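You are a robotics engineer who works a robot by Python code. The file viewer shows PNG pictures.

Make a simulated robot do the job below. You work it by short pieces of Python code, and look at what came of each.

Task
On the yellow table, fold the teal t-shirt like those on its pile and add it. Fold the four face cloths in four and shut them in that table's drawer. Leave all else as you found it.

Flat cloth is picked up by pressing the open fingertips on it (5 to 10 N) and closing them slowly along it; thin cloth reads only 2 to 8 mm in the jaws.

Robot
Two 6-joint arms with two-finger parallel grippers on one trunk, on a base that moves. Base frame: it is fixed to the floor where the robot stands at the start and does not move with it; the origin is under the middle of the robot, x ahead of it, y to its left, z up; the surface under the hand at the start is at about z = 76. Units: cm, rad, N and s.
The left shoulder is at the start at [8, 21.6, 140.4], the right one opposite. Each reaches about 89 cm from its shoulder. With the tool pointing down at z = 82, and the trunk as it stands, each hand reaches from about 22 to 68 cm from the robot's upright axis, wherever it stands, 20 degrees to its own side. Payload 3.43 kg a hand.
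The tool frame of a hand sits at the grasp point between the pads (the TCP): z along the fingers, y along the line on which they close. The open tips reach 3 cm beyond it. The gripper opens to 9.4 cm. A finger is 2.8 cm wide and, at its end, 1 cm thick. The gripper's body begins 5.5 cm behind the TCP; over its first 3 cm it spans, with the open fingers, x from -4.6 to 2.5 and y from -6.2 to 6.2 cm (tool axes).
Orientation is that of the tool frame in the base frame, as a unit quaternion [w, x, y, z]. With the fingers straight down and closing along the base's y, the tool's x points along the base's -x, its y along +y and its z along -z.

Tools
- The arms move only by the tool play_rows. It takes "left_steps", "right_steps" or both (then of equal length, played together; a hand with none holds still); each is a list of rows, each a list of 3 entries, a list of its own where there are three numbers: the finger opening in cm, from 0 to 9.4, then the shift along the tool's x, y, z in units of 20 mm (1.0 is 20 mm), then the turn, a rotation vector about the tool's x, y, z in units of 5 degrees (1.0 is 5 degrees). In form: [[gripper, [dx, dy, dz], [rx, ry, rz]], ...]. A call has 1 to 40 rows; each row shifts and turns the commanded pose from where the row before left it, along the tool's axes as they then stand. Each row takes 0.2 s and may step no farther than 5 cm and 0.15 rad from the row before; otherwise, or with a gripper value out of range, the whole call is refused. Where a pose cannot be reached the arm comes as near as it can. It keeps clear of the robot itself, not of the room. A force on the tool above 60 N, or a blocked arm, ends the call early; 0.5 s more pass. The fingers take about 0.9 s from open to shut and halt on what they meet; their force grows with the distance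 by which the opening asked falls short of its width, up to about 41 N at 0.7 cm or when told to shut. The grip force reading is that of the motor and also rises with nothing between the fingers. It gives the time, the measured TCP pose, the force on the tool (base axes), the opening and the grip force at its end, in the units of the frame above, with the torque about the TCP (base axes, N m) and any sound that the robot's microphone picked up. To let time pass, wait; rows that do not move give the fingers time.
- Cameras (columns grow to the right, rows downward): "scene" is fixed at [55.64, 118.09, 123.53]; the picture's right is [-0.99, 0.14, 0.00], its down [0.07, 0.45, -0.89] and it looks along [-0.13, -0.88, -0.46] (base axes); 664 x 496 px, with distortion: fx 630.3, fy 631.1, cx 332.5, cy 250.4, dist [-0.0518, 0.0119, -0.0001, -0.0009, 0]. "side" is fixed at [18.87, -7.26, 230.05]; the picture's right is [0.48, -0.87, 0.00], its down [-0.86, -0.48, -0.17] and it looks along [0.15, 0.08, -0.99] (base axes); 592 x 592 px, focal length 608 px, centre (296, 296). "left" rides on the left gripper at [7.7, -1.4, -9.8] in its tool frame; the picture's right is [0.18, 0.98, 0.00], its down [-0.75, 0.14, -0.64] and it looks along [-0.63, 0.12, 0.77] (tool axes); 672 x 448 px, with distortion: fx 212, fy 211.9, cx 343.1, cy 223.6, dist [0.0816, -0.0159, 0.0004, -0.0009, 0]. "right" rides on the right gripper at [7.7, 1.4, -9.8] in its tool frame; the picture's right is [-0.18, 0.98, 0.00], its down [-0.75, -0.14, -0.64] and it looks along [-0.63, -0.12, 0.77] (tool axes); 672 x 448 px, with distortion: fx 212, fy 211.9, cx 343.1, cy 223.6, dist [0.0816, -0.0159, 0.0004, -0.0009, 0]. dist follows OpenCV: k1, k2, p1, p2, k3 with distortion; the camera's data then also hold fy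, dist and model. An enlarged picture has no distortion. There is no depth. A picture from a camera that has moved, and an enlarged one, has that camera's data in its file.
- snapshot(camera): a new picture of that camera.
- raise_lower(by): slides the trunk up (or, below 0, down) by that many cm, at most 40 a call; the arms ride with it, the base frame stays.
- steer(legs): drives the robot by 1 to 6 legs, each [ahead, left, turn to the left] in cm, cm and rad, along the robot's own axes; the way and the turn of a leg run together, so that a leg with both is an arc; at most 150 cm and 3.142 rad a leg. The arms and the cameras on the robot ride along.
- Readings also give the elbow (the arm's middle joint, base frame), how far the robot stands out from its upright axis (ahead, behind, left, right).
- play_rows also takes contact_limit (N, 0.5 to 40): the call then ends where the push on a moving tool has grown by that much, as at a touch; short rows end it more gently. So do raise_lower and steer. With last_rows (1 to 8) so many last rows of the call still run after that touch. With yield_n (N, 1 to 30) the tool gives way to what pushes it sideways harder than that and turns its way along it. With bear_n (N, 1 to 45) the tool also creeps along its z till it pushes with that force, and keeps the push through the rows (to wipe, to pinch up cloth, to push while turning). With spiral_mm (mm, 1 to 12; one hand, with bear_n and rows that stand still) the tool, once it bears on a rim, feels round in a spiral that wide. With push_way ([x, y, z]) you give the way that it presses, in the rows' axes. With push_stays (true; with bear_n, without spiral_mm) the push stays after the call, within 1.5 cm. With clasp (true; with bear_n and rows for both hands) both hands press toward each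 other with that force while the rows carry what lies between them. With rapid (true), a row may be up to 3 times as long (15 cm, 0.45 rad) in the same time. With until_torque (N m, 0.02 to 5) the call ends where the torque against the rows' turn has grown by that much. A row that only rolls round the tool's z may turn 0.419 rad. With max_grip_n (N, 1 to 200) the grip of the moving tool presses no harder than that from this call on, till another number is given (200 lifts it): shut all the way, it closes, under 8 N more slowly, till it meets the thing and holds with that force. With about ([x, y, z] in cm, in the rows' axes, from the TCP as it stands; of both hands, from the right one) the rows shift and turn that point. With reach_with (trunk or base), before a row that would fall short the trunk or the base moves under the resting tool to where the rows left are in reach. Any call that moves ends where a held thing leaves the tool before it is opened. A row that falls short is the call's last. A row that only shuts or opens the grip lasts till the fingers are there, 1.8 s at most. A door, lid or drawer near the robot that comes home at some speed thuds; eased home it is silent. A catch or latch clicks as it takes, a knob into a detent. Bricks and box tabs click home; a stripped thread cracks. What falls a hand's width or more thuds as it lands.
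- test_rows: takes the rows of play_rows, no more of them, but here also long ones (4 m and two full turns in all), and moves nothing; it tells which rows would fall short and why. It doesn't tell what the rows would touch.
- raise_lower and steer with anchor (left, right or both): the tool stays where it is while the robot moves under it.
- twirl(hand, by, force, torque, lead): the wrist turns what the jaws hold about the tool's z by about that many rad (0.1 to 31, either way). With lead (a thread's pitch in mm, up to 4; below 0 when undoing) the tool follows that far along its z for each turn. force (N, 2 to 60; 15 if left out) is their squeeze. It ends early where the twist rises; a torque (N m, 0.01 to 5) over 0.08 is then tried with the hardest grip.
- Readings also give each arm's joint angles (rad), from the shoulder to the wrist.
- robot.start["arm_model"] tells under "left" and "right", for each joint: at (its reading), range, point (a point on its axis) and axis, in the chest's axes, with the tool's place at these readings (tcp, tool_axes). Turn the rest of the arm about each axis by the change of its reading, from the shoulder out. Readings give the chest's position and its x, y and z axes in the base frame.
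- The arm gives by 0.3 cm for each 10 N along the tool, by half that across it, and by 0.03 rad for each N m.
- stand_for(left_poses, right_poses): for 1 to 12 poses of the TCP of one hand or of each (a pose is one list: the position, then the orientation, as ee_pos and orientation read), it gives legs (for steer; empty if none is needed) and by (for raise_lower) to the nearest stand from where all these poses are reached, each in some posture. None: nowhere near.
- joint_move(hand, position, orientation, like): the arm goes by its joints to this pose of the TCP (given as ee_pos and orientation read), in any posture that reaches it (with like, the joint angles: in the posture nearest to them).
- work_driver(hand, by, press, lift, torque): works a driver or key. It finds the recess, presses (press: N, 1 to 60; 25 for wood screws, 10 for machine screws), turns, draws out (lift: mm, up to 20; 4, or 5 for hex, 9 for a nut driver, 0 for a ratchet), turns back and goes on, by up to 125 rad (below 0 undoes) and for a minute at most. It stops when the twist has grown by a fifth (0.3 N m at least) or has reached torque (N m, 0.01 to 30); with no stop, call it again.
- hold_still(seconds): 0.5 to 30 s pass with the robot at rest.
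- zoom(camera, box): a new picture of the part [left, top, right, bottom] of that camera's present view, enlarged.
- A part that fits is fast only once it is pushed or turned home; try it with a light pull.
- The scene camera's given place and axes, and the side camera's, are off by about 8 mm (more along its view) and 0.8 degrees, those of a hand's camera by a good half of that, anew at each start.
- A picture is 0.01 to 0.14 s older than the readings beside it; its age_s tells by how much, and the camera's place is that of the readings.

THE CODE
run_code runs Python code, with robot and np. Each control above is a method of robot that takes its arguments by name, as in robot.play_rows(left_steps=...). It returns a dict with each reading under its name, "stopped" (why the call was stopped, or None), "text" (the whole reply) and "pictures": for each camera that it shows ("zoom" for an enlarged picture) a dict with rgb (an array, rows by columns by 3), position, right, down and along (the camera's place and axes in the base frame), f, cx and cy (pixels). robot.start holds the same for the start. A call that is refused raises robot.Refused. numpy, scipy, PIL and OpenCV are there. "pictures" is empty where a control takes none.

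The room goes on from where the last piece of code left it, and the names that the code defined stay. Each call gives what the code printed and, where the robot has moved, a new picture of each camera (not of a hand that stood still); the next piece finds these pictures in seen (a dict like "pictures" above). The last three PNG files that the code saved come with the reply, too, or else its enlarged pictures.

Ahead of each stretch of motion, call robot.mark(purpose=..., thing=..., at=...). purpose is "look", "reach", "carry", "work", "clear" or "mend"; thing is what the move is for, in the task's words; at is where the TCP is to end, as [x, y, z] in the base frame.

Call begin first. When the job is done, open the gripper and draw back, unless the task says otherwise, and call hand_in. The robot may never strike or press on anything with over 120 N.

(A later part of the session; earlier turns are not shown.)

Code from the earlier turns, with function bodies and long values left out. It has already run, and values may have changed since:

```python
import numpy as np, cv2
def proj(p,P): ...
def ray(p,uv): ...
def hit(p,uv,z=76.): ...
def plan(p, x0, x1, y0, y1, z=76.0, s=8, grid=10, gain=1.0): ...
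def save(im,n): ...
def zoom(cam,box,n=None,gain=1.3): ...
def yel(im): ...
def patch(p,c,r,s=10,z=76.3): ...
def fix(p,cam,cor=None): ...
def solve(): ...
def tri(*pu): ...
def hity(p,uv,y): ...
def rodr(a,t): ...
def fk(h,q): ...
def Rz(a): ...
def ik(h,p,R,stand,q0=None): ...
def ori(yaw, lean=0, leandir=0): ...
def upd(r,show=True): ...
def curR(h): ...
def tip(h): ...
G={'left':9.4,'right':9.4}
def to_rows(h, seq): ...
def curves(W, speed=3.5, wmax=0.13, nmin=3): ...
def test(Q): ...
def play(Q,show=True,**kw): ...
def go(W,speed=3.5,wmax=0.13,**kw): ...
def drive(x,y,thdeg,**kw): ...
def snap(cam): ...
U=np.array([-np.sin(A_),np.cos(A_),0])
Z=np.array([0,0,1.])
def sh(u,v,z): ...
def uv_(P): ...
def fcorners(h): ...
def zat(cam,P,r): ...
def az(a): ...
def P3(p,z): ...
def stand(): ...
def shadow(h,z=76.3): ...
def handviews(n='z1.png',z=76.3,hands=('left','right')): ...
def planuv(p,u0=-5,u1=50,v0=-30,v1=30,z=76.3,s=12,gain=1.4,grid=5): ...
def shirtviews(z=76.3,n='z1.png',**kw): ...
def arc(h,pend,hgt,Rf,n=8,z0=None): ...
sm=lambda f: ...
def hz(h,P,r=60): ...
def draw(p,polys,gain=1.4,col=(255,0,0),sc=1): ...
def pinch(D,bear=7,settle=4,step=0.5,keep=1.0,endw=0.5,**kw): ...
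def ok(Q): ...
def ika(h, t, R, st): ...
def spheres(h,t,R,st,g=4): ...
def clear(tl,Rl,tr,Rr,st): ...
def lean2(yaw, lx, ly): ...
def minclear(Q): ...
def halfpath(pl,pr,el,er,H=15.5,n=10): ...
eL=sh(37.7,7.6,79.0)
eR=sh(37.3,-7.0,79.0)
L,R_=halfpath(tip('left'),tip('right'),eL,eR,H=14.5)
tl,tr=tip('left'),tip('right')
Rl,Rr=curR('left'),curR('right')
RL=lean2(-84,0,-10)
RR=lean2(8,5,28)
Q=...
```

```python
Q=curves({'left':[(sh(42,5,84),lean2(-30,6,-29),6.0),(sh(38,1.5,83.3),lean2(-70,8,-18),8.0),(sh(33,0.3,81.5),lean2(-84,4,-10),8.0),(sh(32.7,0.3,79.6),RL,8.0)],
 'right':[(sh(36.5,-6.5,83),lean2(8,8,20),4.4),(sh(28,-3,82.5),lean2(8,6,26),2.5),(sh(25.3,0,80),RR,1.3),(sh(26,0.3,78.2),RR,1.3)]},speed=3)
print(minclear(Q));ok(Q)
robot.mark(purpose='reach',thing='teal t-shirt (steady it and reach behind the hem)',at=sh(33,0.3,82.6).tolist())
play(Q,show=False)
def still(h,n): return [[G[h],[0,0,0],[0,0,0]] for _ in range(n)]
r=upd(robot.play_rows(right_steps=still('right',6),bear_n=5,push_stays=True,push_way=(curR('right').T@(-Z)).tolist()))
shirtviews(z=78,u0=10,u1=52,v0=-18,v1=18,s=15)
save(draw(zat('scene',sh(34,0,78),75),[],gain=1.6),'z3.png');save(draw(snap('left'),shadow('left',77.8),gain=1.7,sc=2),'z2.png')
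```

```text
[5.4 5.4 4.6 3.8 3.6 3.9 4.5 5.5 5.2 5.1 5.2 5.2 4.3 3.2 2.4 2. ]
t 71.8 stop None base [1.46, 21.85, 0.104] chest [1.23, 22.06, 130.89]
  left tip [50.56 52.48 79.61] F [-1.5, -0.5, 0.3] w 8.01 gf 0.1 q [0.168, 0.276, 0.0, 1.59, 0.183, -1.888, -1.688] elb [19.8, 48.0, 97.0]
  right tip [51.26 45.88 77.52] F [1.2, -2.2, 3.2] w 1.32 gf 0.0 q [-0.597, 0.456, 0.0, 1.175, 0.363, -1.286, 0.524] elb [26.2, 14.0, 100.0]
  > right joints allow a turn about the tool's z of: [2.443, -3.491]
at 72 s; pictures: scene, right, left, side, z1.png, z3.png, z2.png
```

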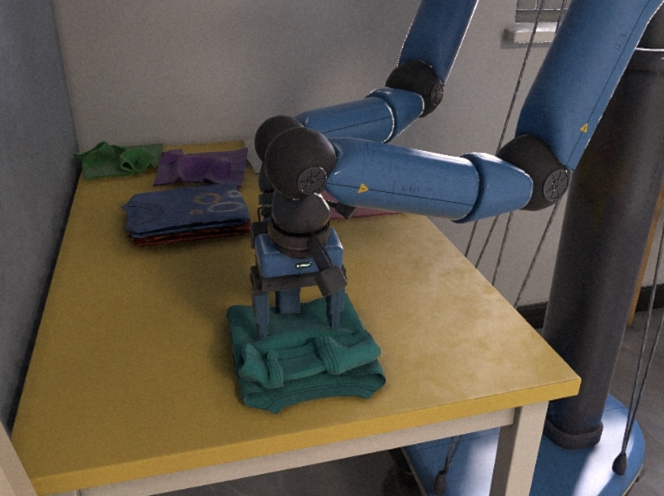

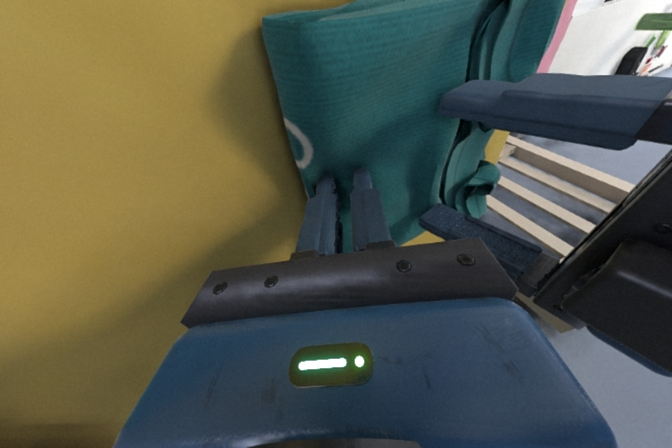

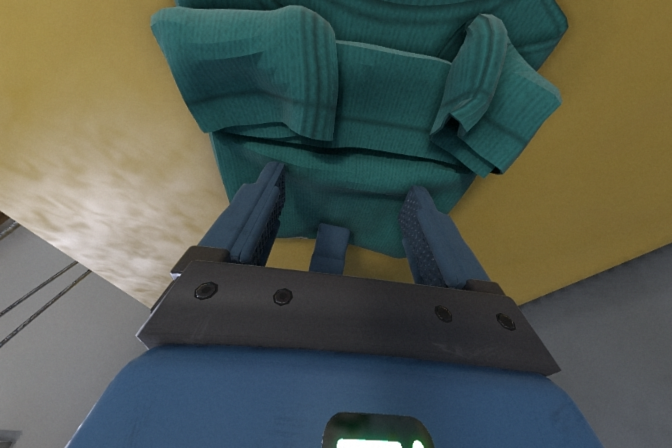

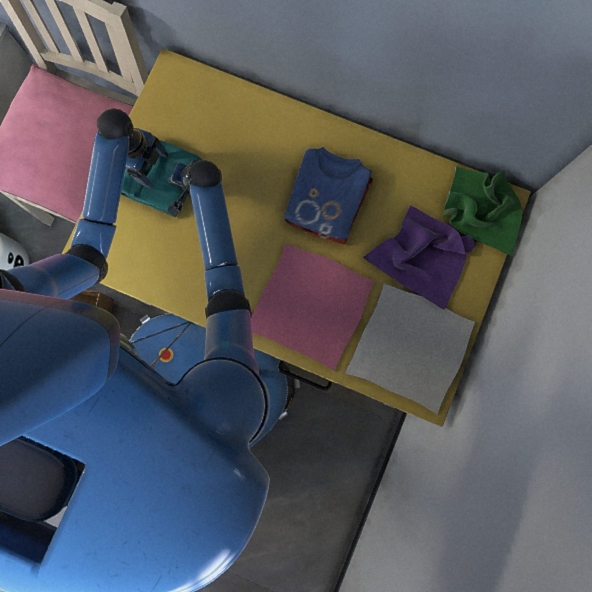

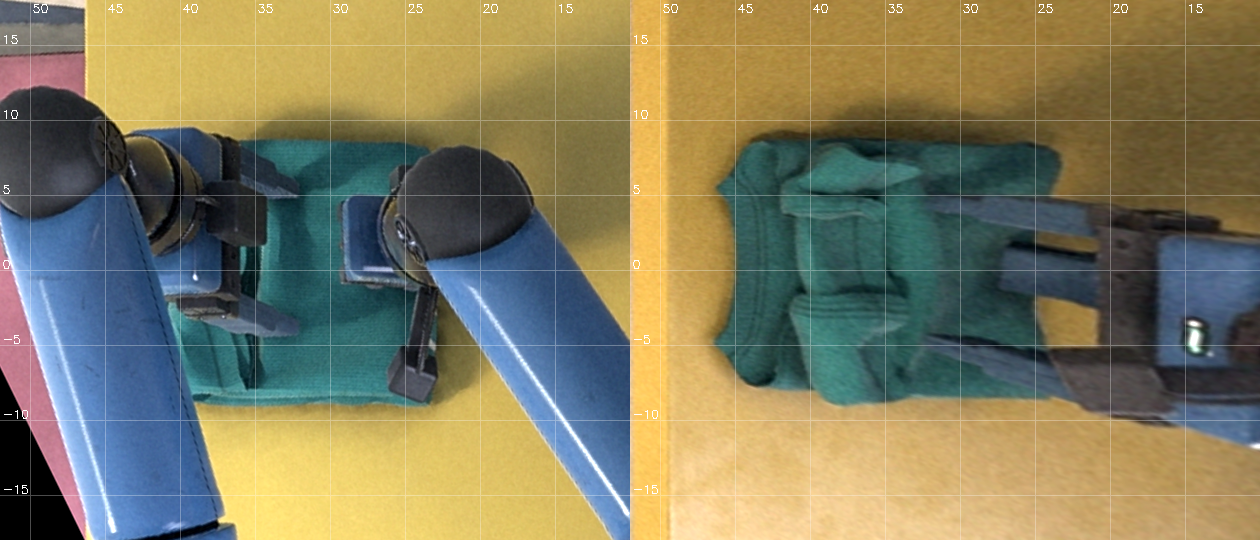

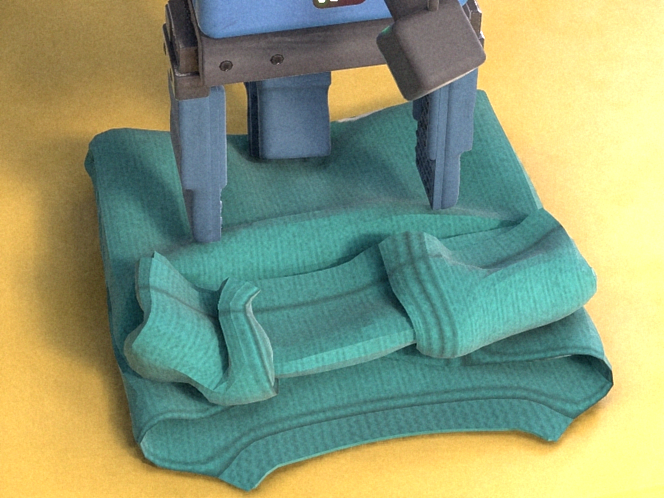

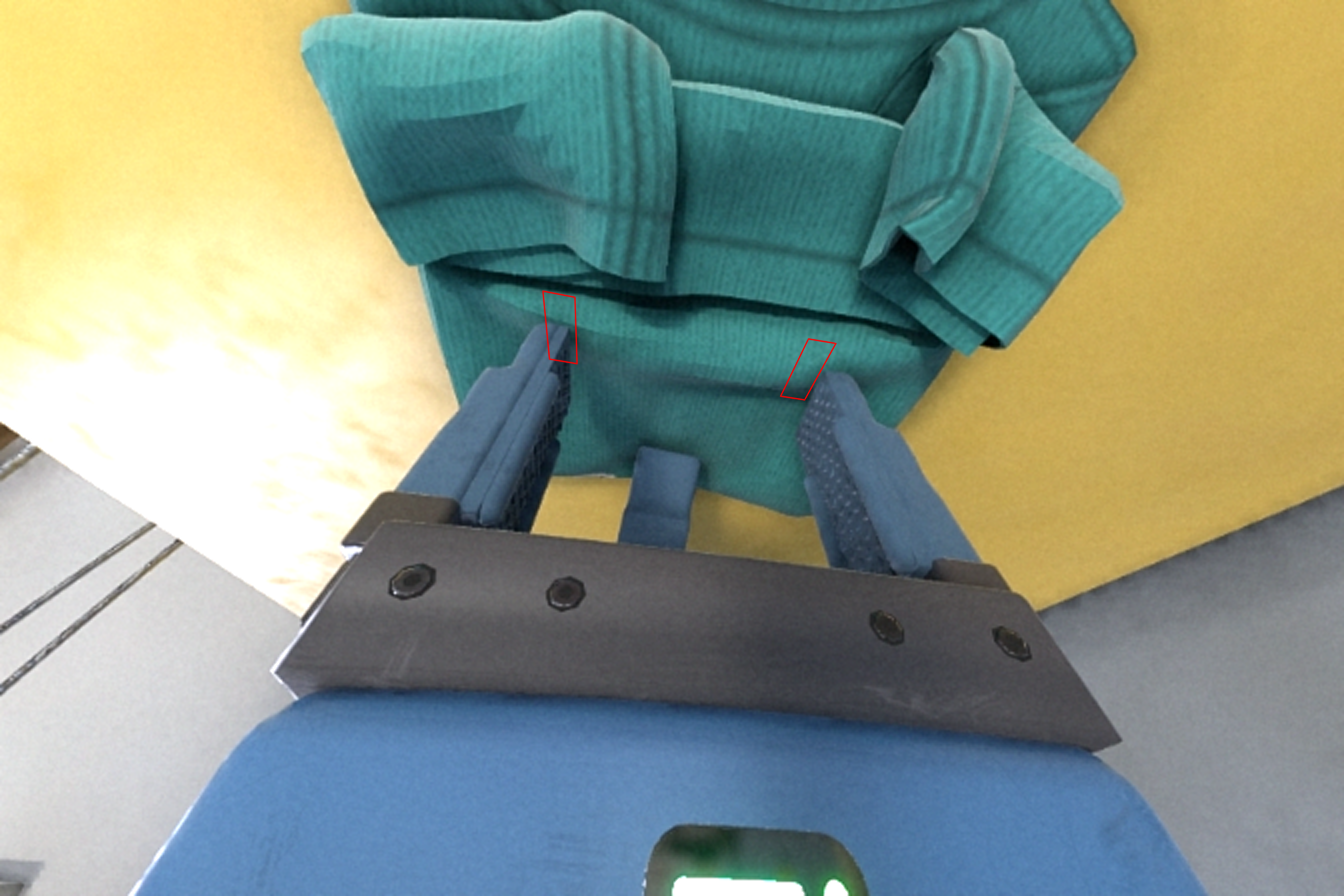

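```python
robot.mark(purpose='work',thing='teal t-shirt (flip the turned-back hem out)',at=sh(46,0,81).tolist())
Q=curves({'left':[(sh(32.9,0.3,77.8),RL,8.0),(sh(35,0.25,77.7),RL,8.0),(sh(39.5,0.1,77.9),RL,8.0)]},speed=1.0)
play(ok(Q))
save(draw(zat('scene',sh(36,0,78),75),[],gain=1.6),'z3.png')
```

```text
t 74.6 stop None base [1.46, 21.85, 0.104] chest [1.21, 22.04, 130.89]
  left tip [49.57 59.22 77.91] F [-0.1, -1.2, -0.6] w 8.01 gf 0.2 q [0.312, 0.309, 0.0, 1.491, 0.171, -1.848, -1.84] elb [20.1, 50.3, 97.5]
  right tip [51.27 45.91 77.45] F [1.2, -2.2, 4.5] w 1.3 gf 0.0 q [-0.597, 0.457, 0.0, 1.169, 0.365, -1.283, 0.522] elb [26.2, 14.0, 100.0]
  > left joints allow a turn about the tool's z of: [1.047, -4.712]
at 75 s; pictures: scene, left, side, z3.png
```

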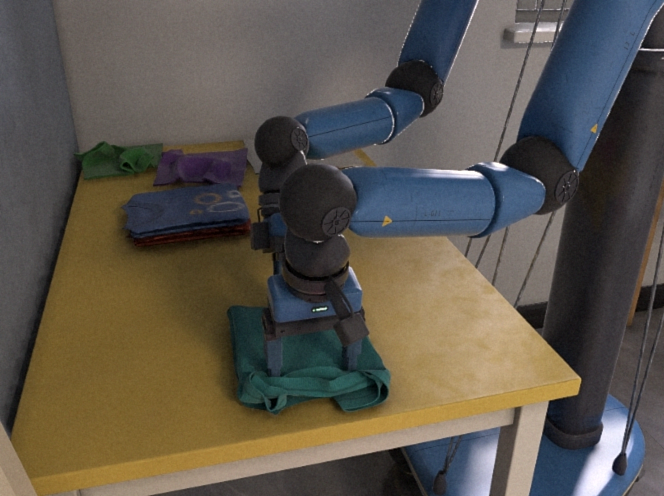

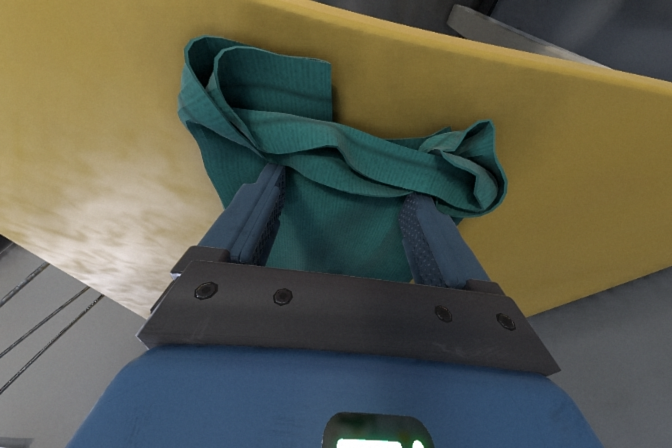

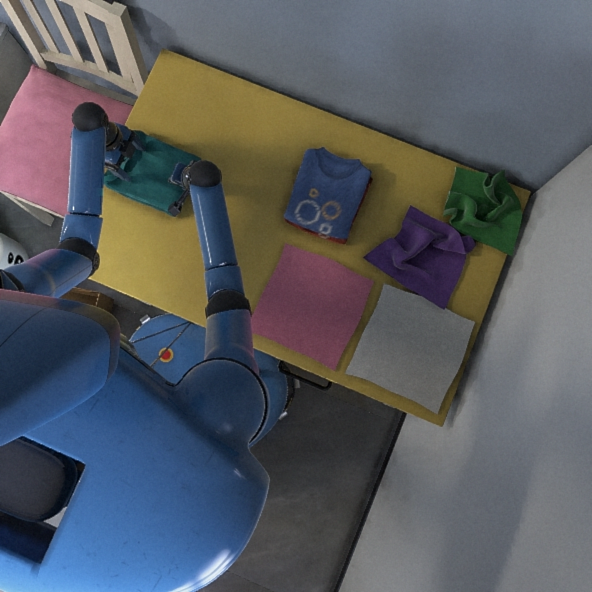

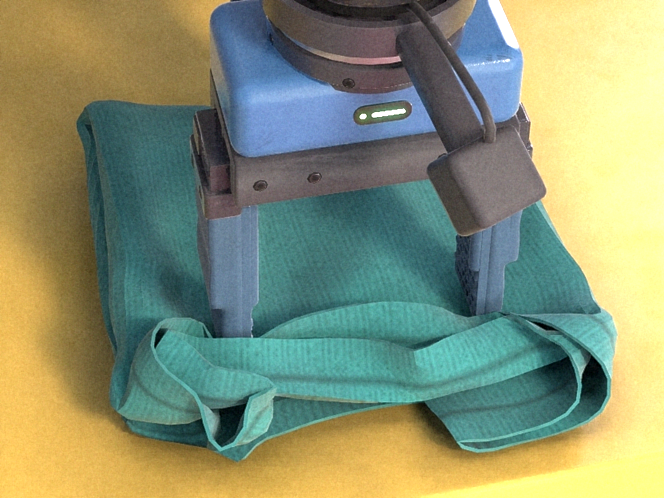

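```python
Q=curves({'left':[(sh(43,0,77.6),RL,8.0),(sh(46.5,0,77.3),RL,8.0),(sh(48.5,0.5,79),RL,8.0)]},speed=1.2)
play(ok(Q))
save(draw(zat('scene',sh(36,0,78),85),[],gain=1.6),'z3.png');shirtviews(z=77.5,u0=10,u1=52,v0=-18,v1=18,s=15)
```

```text
t 77.3 stop None base [1.46, 21.85, 0.104] chest [1.22, 22.05, 130.89]
  left tip [49.13 68.21 79.01] F [-0.6, -0.2, -1.1] w 8.01 gf 0.1 q [0.48, 0.429, 0.0, 1.342, 0.159, -1.848, -2.021] elb [22.2, 54.6, 99.5]
  right tip [51.28 45.91 77.45] F [1.0, -2.3, 4.5] w 1.3 gf 0.0 q [-0.597, 0.457, 0.0, 1.169, 0.365, -1.283, 0.522] elb [26.2, 14.0, 100.0]
  > left joints allow a turn about the tool's z of: [0.873, -4.887]
at 77 s; pictures: scene, left, side, z3.png, z1.png
```

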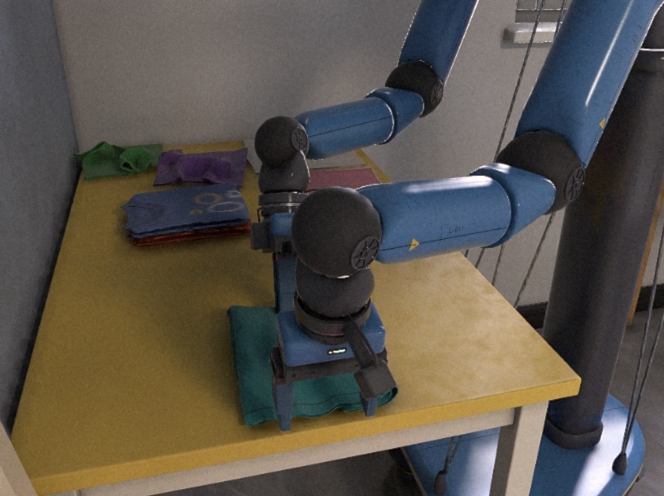

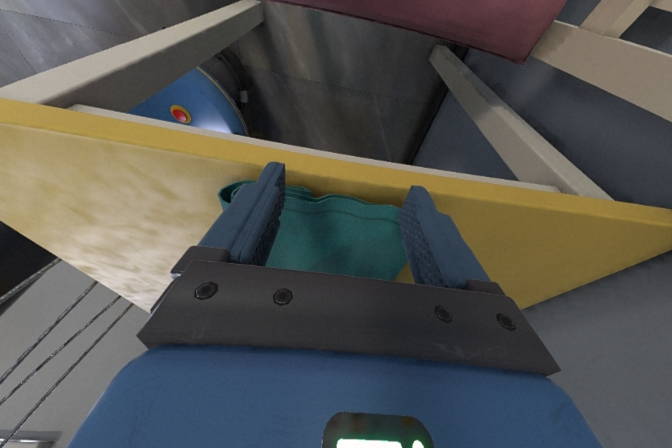

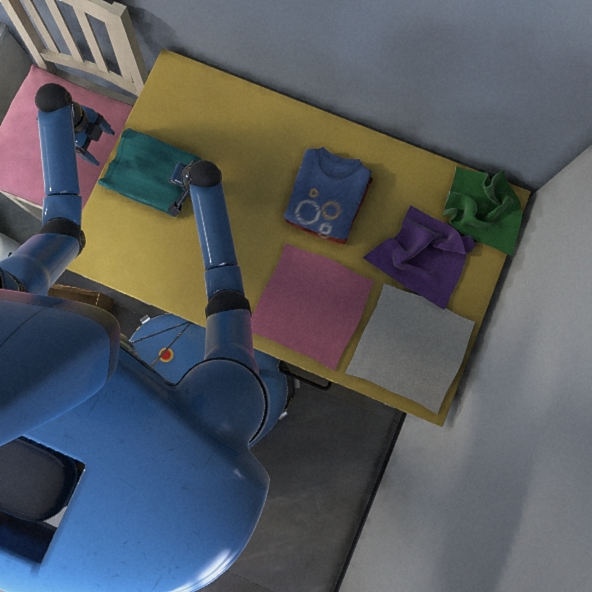

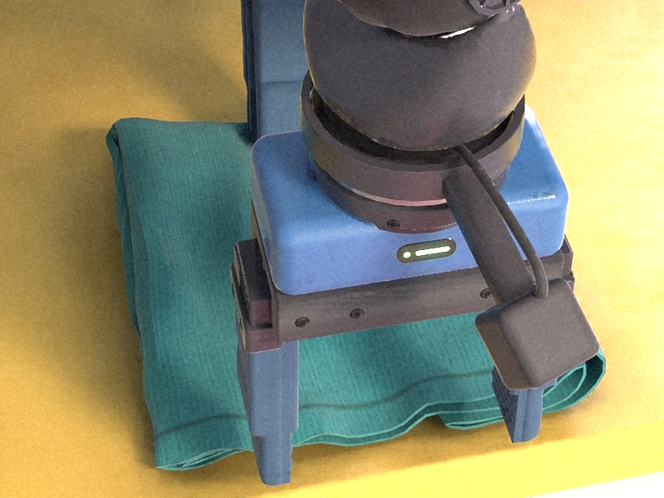

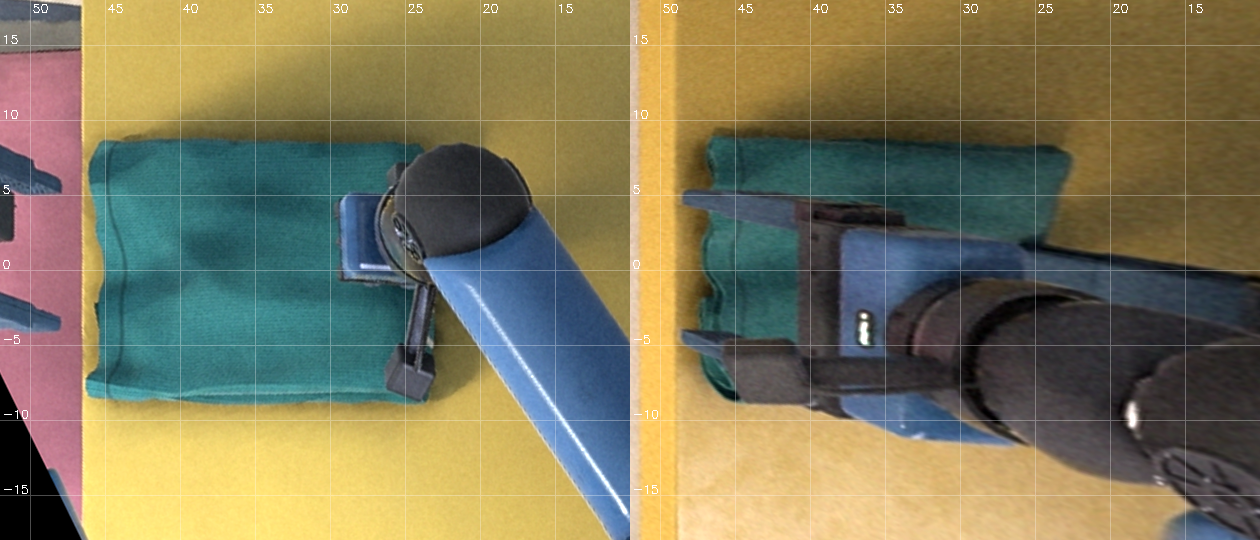

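```python
st=stand()
for ll,rl,rx,lx in [(15,24,10,0),(12,25,12,0),(10,25,15,0),(10,28,10,0),(8,25,10,0),(8,22,15,0),(5,22,10,0)]:
    a=sh(24.9,6.5,76.8);b=sh(25.1,-6.5,77.4);Ra_=lean2(-168,lx,ll);Rb_=lean2(7,rx,rl)
    q,e,_=ik('left',a-3*Ra_[:,2],Ra_,st,np.array([-.2,.5,1.2,0,-1.6,-2.8]))
    print(ll,rl,rx,np.round(clear(a,Ra_,b,Rb_,st),2),q.round(2),round(e,1))
```

```text
15 24 10 [-1.08 60.34  1.6  55.21  1.22] [-0.2   0.47  1.2  -0.26 -1.71 -2.87] 0.0
12 25 12 [ 0.14 60.    1.6  54.75  1.18] [-0.18  0.46  1.22 -0.21 -1.71 -2.88] 0.0
10 25 15 [ 0.91 59.8   1.6  54.25  1.14] [-0.16  0.45  1.23 -0.17 -1.71 -2.9 ] 0.0
10 28 10 [ 1.46 59.8   1.6  54.9   1.17] [-0.16  0.45  1.23 -0.17 -1.71 -2.9 ] 0.0
8 25 10 [ 0.92 59.62  1.6  55.12  1.21] [-0.15  0.45  1.24 -0.14 -1.71 -2.91] 0.0
8 22 15 [ 0.33 59.62  1.6  54.54  1.18] [-0.15  0.45  1.24 -0.14 -1.71 -2.91] 0.0
5 22 10 [ 0.62 59.41  1.6  55.42  1.24] [-0.12  0.44  1.26 -0.09 -1.71 -2.93] 0.0
at 77 s; pictures: none, as the robot has not moved
```

```python
tr=tip('right');Rr=curR('right')
robot.mark(purpose='work',thing='teal t-shirt (draw the hem flush with the shoulders)',at=(tr-U*3.3+3*Z).tolist())
Q=curves({'right':[(tr+Z*0.4-U*0.1,Rr,1.3),(tr+Z*0.45-U*3.3,Rr,1.3)]},speed=0.6)
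play(ok(Q))
save(draw(zat('scene',sh(34,0,78),85),[],gain=1.6),'z3.png');shirtviews(z=77.5,u0=10,u1=52,v0=-18,v1=18,s=15)
```

```text
t 79.3 stop None base [1.46, 21.85, 0.104] chest [1.27, 22.07, 130.89]
  left tip [49.17 68.2  78.98] F [-0.6, -0.2, -1.2] w 8.01 gf 0.1 q [0.478, 0.429, 0.0, 1.342, 0.159, -1.848, -2.021] elb [22.2, 54.6, 99.5]
  right tip [51.68 42.64 77.75] F [0.9, -1.5, 0.5] w 1.32 gf 0.0 q [-0.543, 0.4, 0.0, 1.271, 0.377, -1.344, 0.485] elb [25.5, 12.1, 99.0]
  > right joints allow a turn about the tool's z of: [2.443, -3.491]
at 79 s; pictures: scene, right, side, z3.png, z1.png
```

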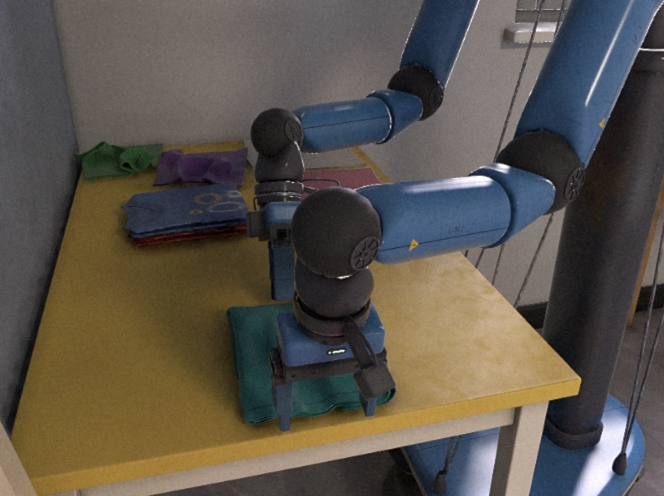

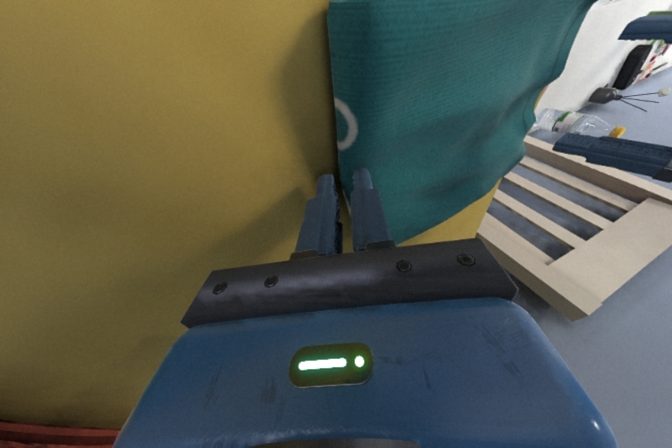

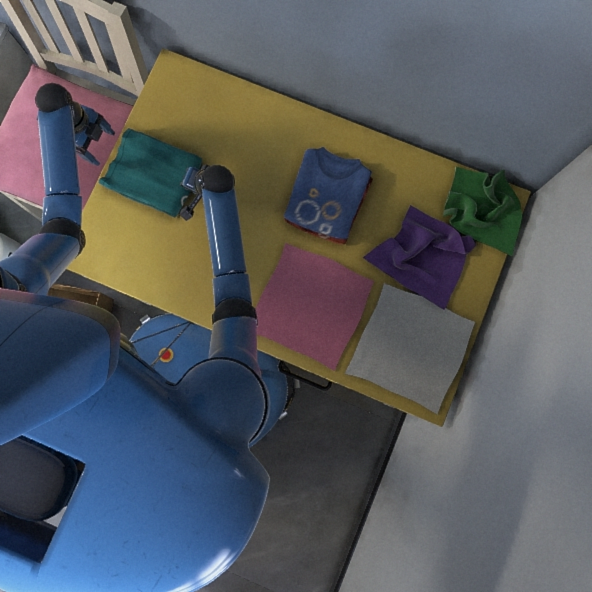

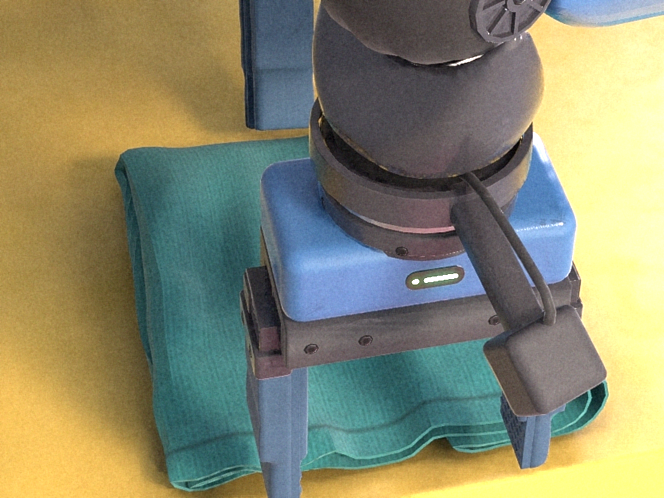

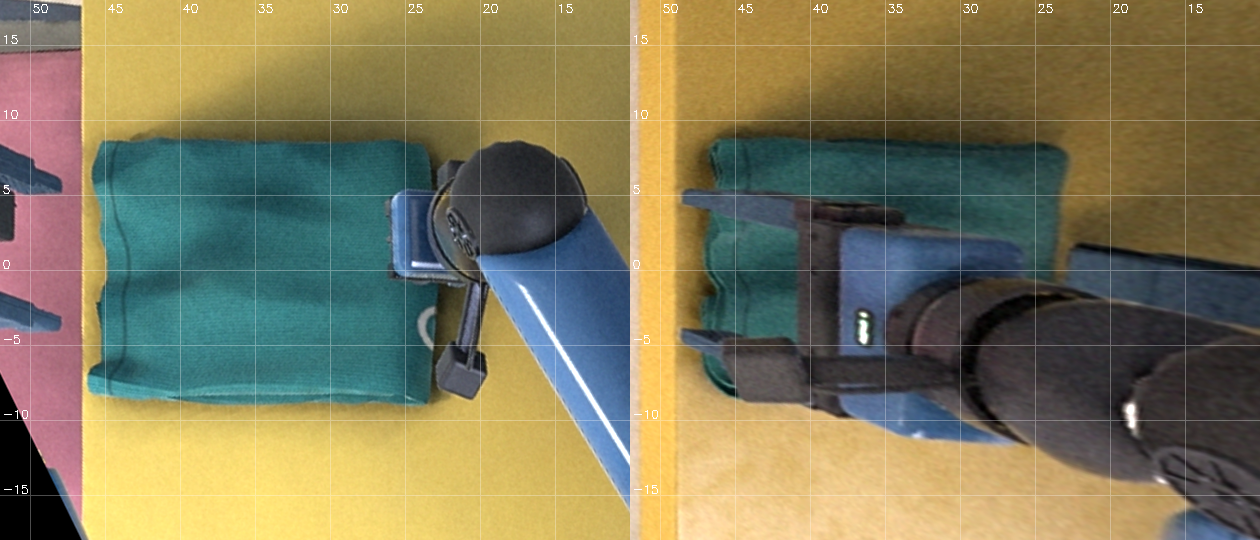

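```python
for cz in(131,138,142,144.5):
  st=list(stand());st[3]=cz
  for ll,rl,rx,lx in [(9,9,10,0),(9,9,20,0),(9,12,15,0),(9,12,20,0),(8,12,15,-3),(8,14,18,0)]:
    a=sh(25.1,6.6,76.7);b=sh(25.1,-6.6,77.1);Ra_=lean2(-168,lx,ll);Rb_=lean2(7,rx,rl)
    print(cz,ll,rl,rx,lx,np.round(clear(a,Ra_,b,Rb_,st),2))
```

```text
131 9 9 10 0 [-4.9  59.83  1.59 57.67  1.38]
131 9 9 20 0 [-4.45 59.83  1.59 56.11  1.27]
131 9 12 15 0 [-3.63 59.83  1.59 56.19  1.29]
131 9 12 20 0 [-3.28 59.83  1.59 55.51  1.24]
131 8 12 15 -3 [-3.11 60.81  1.62 56.19  1.29]
131 8 14 18 0 [-2.29 59.75  1.59 55.4   1.23]
138 9 9 10 0 [-2.88 63.75  1.35 61.72  1.15]
138 9 9 20 0 [-0.97 63.75  1.35 60.39  1.05]
138 9 12 15 0 [-1.23 63.75  1.35 60.42  1.07]
138 9 12 20 0 [-0.18 63.75  1.35 59.86  1.01]
138 8 12 15 -3 [-0.25 64.66  1.37 60.42  1.07]
138 8 14 18 0 [ 0.12 63.67  1.35 59.74  1.01]
142 9 9 10 0 [-0.43 66.22  1.18 64.26  1.  ]
142 9 9 20 0 [ 2.17 66.22  1.18 63.05  0.91]
142 9 12 15 0 [ 1.46 66.22  1.18 63.06  0.92]
142 9 12 20 0 [ 2.69 66.22  1.18 62.56  0.87]
142 8 12 15 -3 [ 2.83 67.09  1.18 63.06  0.92]
142 8 14 18 0 [ 2.7  66.13  1.18 62.44  0.87]
144.5 9 9 10 0 [ 1.95 67.84  1.02 65.92  0.88]
144.5 9 9 20 0 [ 5.   67.84  1.02 64.79  0.81]
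144.5 9 12 15 0 [ 3.79 67.84  1.02 64.78  0.82]
144.5 9 12 20 0 [ 5.38 67.84  1.02 64.32  0.77]
144.5 8 12 15 -3 [ 5.69 68.69  0.95 64.78  0.82]
144.5 8 14 18 0 [ 5.05 67.75  1.03 64.2   0.76]
at 79 s; pictures: none, as the robot has not moved
```

```python
gL=sh(25.0,6.4,0);gR=sh(25.0,-6.4,0);RL=lean2(-168,0,9);RR=lean2(7,15,10)
robot.mark(purpose='reach',thing='teal t-shirt (its fold)',at=P3(gL,82).tolist())
upd(robot.raise_lower(by=12.3),False)
Q=curves({'left':[(sh(36,4,88),lean2(-125,3,-5),6),(P3(gL,83)+U*1,lean2(-165,0,6),4.6),(P3(gL,79.5),RL,4.6)],
 'right':[(sh(22,-5,86),lean2(8,14,22),3.5),(P3(gR,82)-U*.5,lean2(7,16,14),4.6),(P3(gR,79.7),RR,4.6)]},speed=3)
print(minclear(Q));play(ok(Q))
handviews(z=77.2);save(draw(zat('scene',sh(30,0,80),85),[],gain=1.6),'z3.png')
```

```text
[20.  18.4 16.4 14.5 12.9 11.5 10.2  8.9  7.9  6.3  4.   2.1  0.5 -0.2
 -0.3]
t 84.4 stop stopped in row 14 (left hand): the arm was blocked (arm near the other arm); the commanded pose is now the measured one base [1.46, 21.85, 0.104] chest [1.21, 22.08, 143.13]
  left tip [57.23 47.43 84.  ] F [-0.7, -0.4, -0.3] w 4.6 gf 0.0 q [-0.084, 0.445, 0.0, 1.098, -0.079, -1.548, -2.801] elb [25.8, 44.8, 112.0]
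  right tip [44.79 43.16 82.76] F [1.6, -1.2, 0.6] w 4.62 gf 0.2 q [-0.789, 0.264, 0.0, 1.283, -0.002, -1.168, 0.766] elb [19.6, 11.6, 109.1]
  > left joints allow a turn about the tool's z of: [0.175, -5.76]
  > right joints allow a turn about the tool's z of: [2.094, -3.665]
  > stops so far: 1
  > stopped in row 14 (left hand): the arm was blocked (arm near the other arm); the commanded pose is now the measured one
at 84 s; pictures: scene, right, left, side, z1.png, z3.png
```

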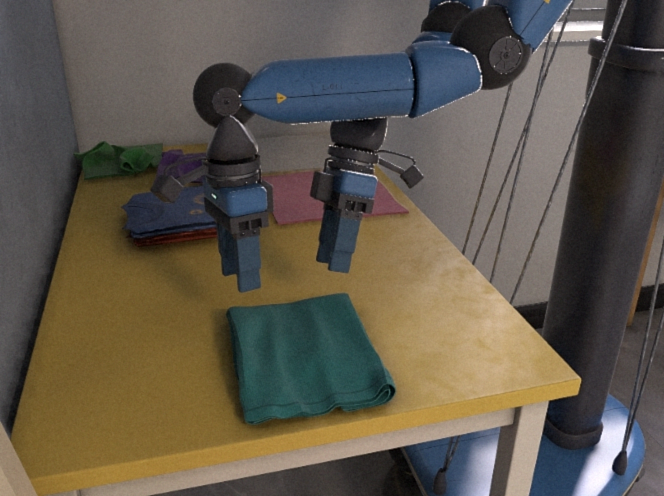

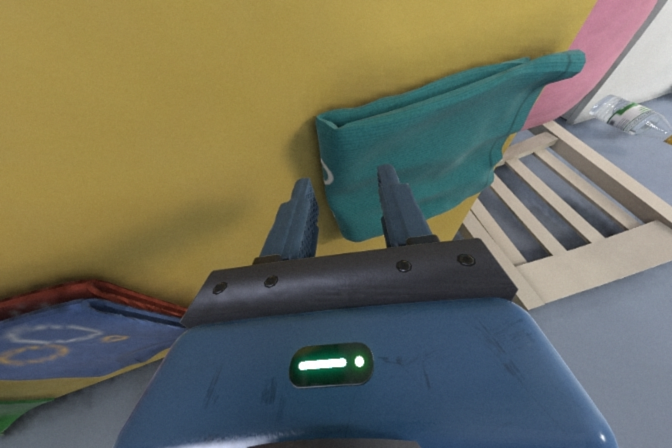

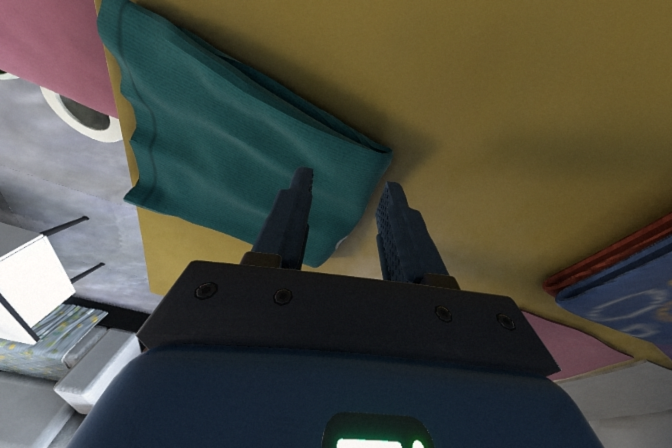

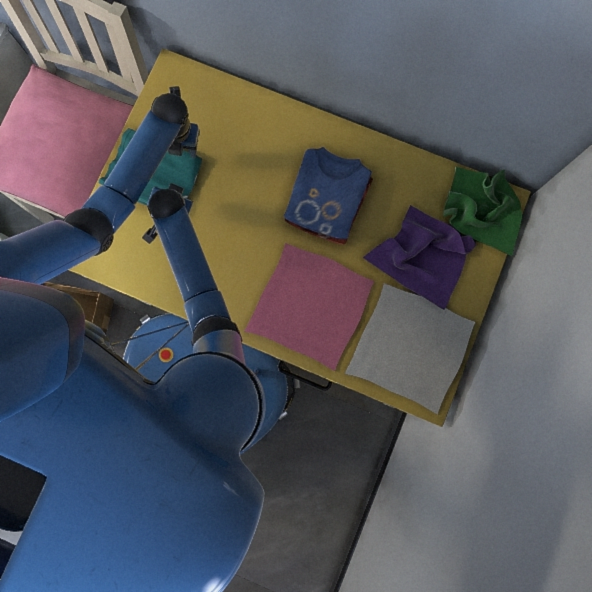

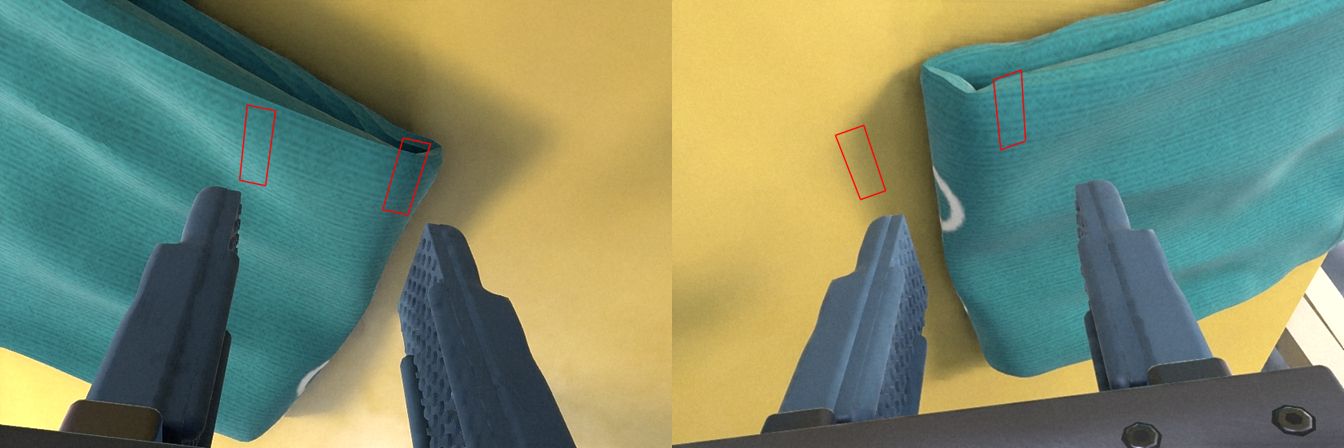

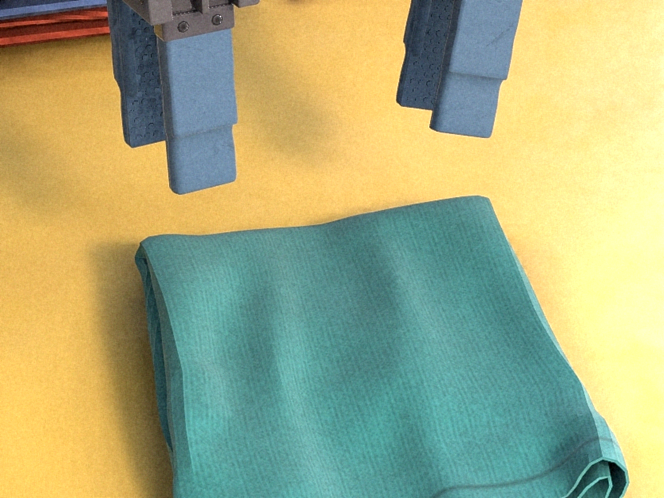

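```python
G['left']=4.6;G['right']=4.6
print('now',np.round(clear(tip('left'),curR('left'),tip('right'),curR('right'),stand()),2))
for cz in(143.1,144.3):
  st=list(stand());st[3]=cz
  for ll,rl,rx,lx in [(8,12,20,0),(8,12,25,0),(7,13,22,0),(6,12,22,0),(8,12,22,3),(6,14,25,0)]:
    o=[]
    for dz,dl,dr in[(0,0,0),(1,0,0),(2,-2,4),(4,-5,10),(8,-8,16)]:
        a=sh(25.0,6.6,76.7+dz);b=sh(25.0,-6.6,77.2+dz)
        o.append(clear(a,lean2(-168,lx,ll+dl),b,lean2(7,rx,rl+dr),st)[:2])
    print(cz,ll,rl,rx,lx,np.round(o,1)[:,0],round(o[0][1],1))
```

```text
now [ 2.46 61.89  1.43 59.07  1.05]
143.1 8 12 20 0 [3.7 2.8 3.3 4.6 5.9] 66.9
143.1 8 12 25 0 [5.1 4.  4.2 5.1 6. ] 66.9
143.1 7 13 22 0 [4.5 3.7 4.2 5.4 6.5] 66.8
143.1 6 12 22 0 [4.4 3.5 4.  5.1 6.3] 66.7
143.1 8 12 22 3 [3.  2.2 2.8 4.3 5.9] 66.0
143.1 6 14 25 0 [5.6 4.6 5.  6.1 7.1] 66.7
144.3 8 12 20 0 [5.1 3.9 4.1 5.2 6.3] 67.7
144.3 8 12 25 0 [6.7 5.4 5.3 5.9 6.4] 67.7
144.3 7 13 22 0 [5.9 4.7 5.  6.1 6.9] 67.6
144.3 6 12 22 0 [5.7 4.6 4.8 5.8 6.7] 67.5
144.3 8 12 22 3 [4.1 3.1 3.6 4.9 6.3] 66.8
144.3 6 14 25 0 [7.  5.9 6.  6.9 7.6] 67.5
at 84 s; pictures: none, as the robot has not moved
```

```python
def safe(Q,m=3.0):
    c=minclear(Q);c0=clear(tip('left'),curR('left'),tip('right'),curR('right'),stand())[0]
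    if c.min()<min(m,c0-0.1): raise RuntimeError('arms near: %s'%c)
    return ok(Q)
gL=sh(24.95,6.3,0);gR=sh(25.0,-6.2,0);RL=lean2(-170,0,7);RR=lean2(7,23,12.5)
Q=curves({'left':[(P3(gL,80.5)+U*1,lean2(-168,0,3),4.6),(P3(gL,78.3),lean2(-170,0,5),4.6),(P3(gL,76.9),RL,4.6)],
 'right':[(P3(gR,80.5)-U*.8,lean2(7,22,19),4.6),(P3(gR,78.8)-U*.2,lean2(7,23,15),4.6),(P3(gR,77.5),RR,4.6)]},speed=2)
print(minclear(Q));play(safe(Q))
handviews(z=None);save(draw(zat('scene',sh(30,0,78),75),[],gain=1.6),'z3.png')
```

```text
[2.8 3.8 4.9 3.8 3.8 4. ]
t 86.1 stop None base [1.46, 21.85, 0.104] chest [1.21, 22.04, 143.14]
  left tip [57.32 45.43 77.  ] F [-0.4, 0.1, 2.7] w 4.6 gf 0.3 q [-0.145, 0.546, 0.0, 0.696, -0.129, -1.262, -2.889] elb [28.8, 43.6, 114.1]
  right tip [44.94 44.09 77.57] F [0.9, 0.0, 0.8] w 4.62 gf 0.0 q [-0.867, 0.304, 0.0, 1.031, -0.206, -0.916, 0.946] elb [19.6, 13.4, 109.7]
  > left joints allow a turn about the tool's z of: [0.0, -5.76]
  > right joints allow a turn about the tool's z of: [1.92, -3.84]
  > stops so far: 1
at 86 s; pictures: scene, right, left, side, z1.png, z3.png
```

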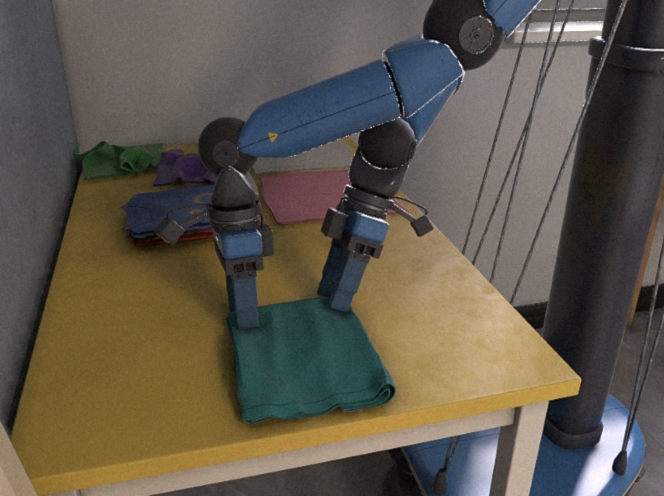

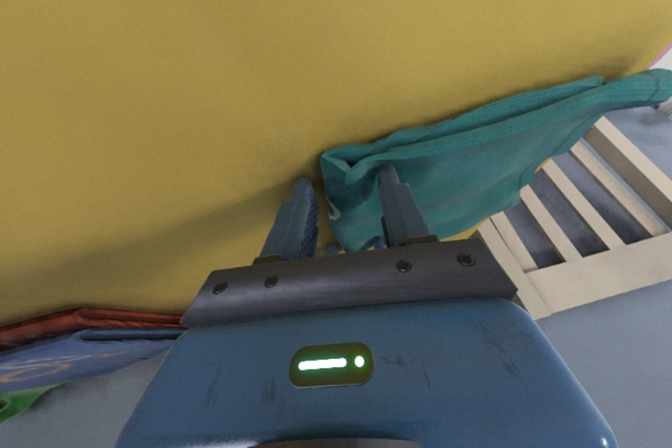

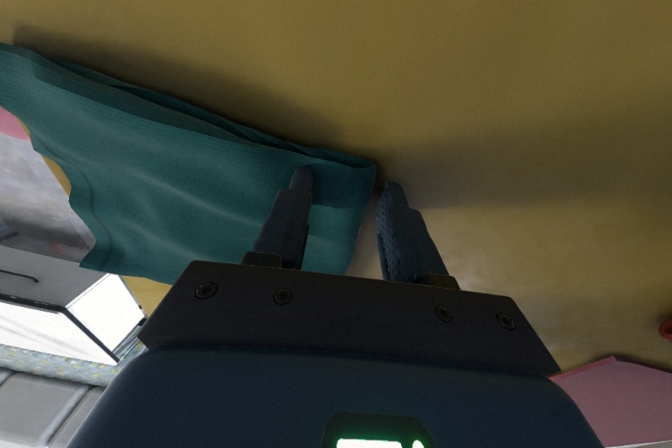

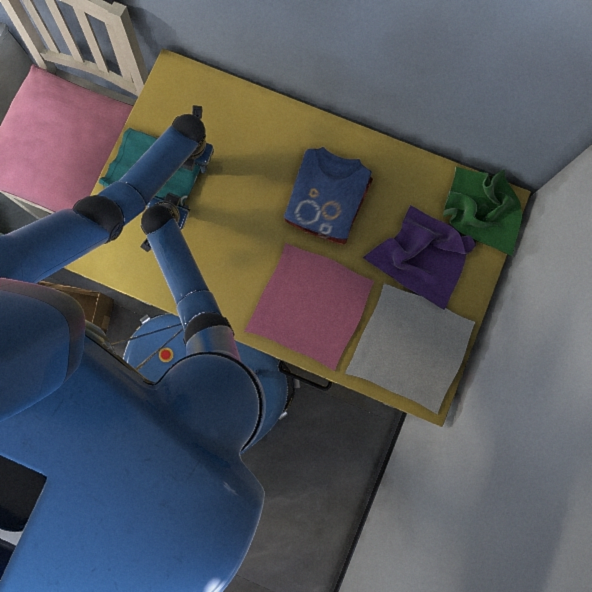

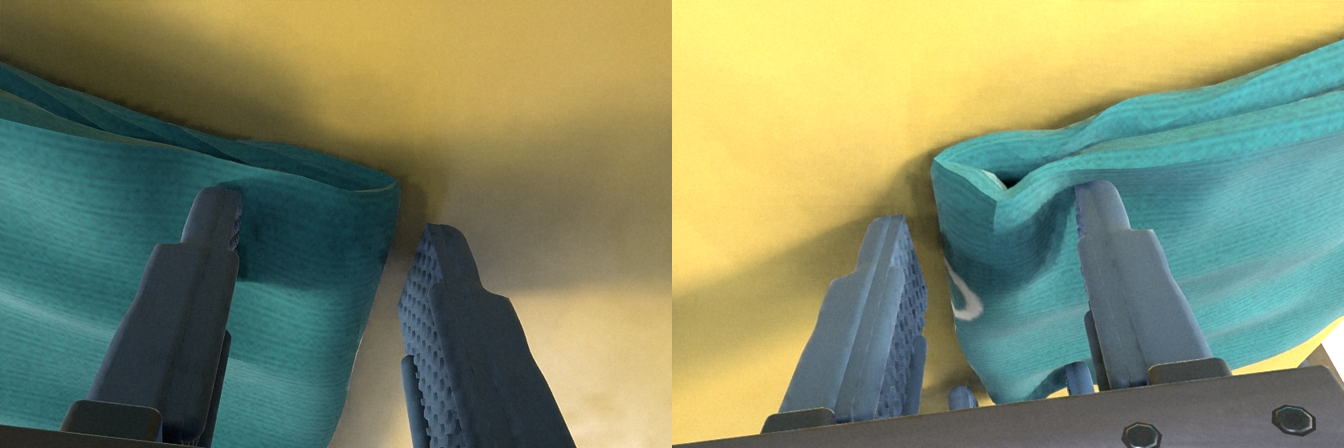

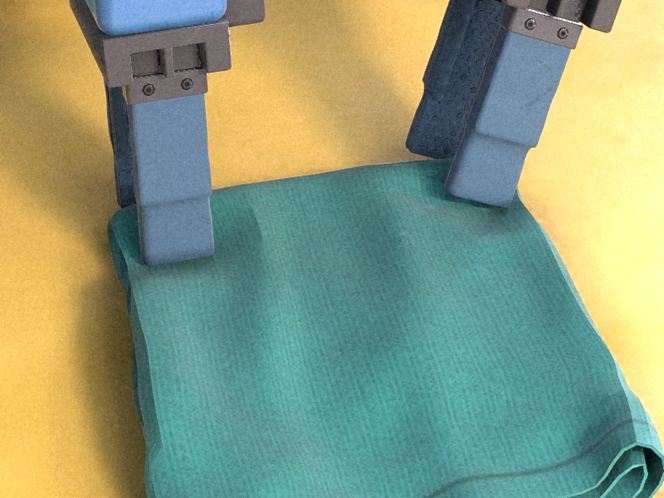

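```python
robot.mark(purpose='work',thing='teal t-shirt (grip the fold)',at=P3(gL-U*1.7,80).tolist())
r=pinch({'left':-U,'right':-U},bear=6,endw=1.4,settle=4)
handviews(z=None);shirtviews(z=77.5,u0=10,u1=52,v0=-18,v1=18,s=15,n='z2.png');print(uv_(tip('left')),uv_(tip('right')))
save(draw(zat('scene',sh(33,0,78),85),[],gain=1.6),'z3.png')
```

```text
t 93.8 stop None base [1.46, 21.85, 0.104] chest [1.08, 22.02, 143.14]
  left tip [57.55 43.92 76.87] F [-2.5, 1.0, 6.3] w 0.88 gf 39.5 q [-0.171, 0.567, 0.0, 0.653, -0.126, -1.239, -2.862] elb [29.4, 42.9, 114.6]
  right tip [45.49 42.91 77.18] F [2.2, -0.5, 8.2] w 0.73 gf 19.3 q [-0.838, 0.283, 0.0, 1.045, -0.187, -0.895, 0.911] elb [19.5, 12.6, 109.4]
  > left joints allow a turn about the tool's z of: [0.0, -5.76]
  > right joints allow a turn about the tool's z of: [2.094, -3.84]
  > stops so far: 1
[23.42532249  6.34235419] [23.71502915 -5.75616726]
at 94 s; pictures: scene, right, left, side, z1.png, z2.png, z3.png
```

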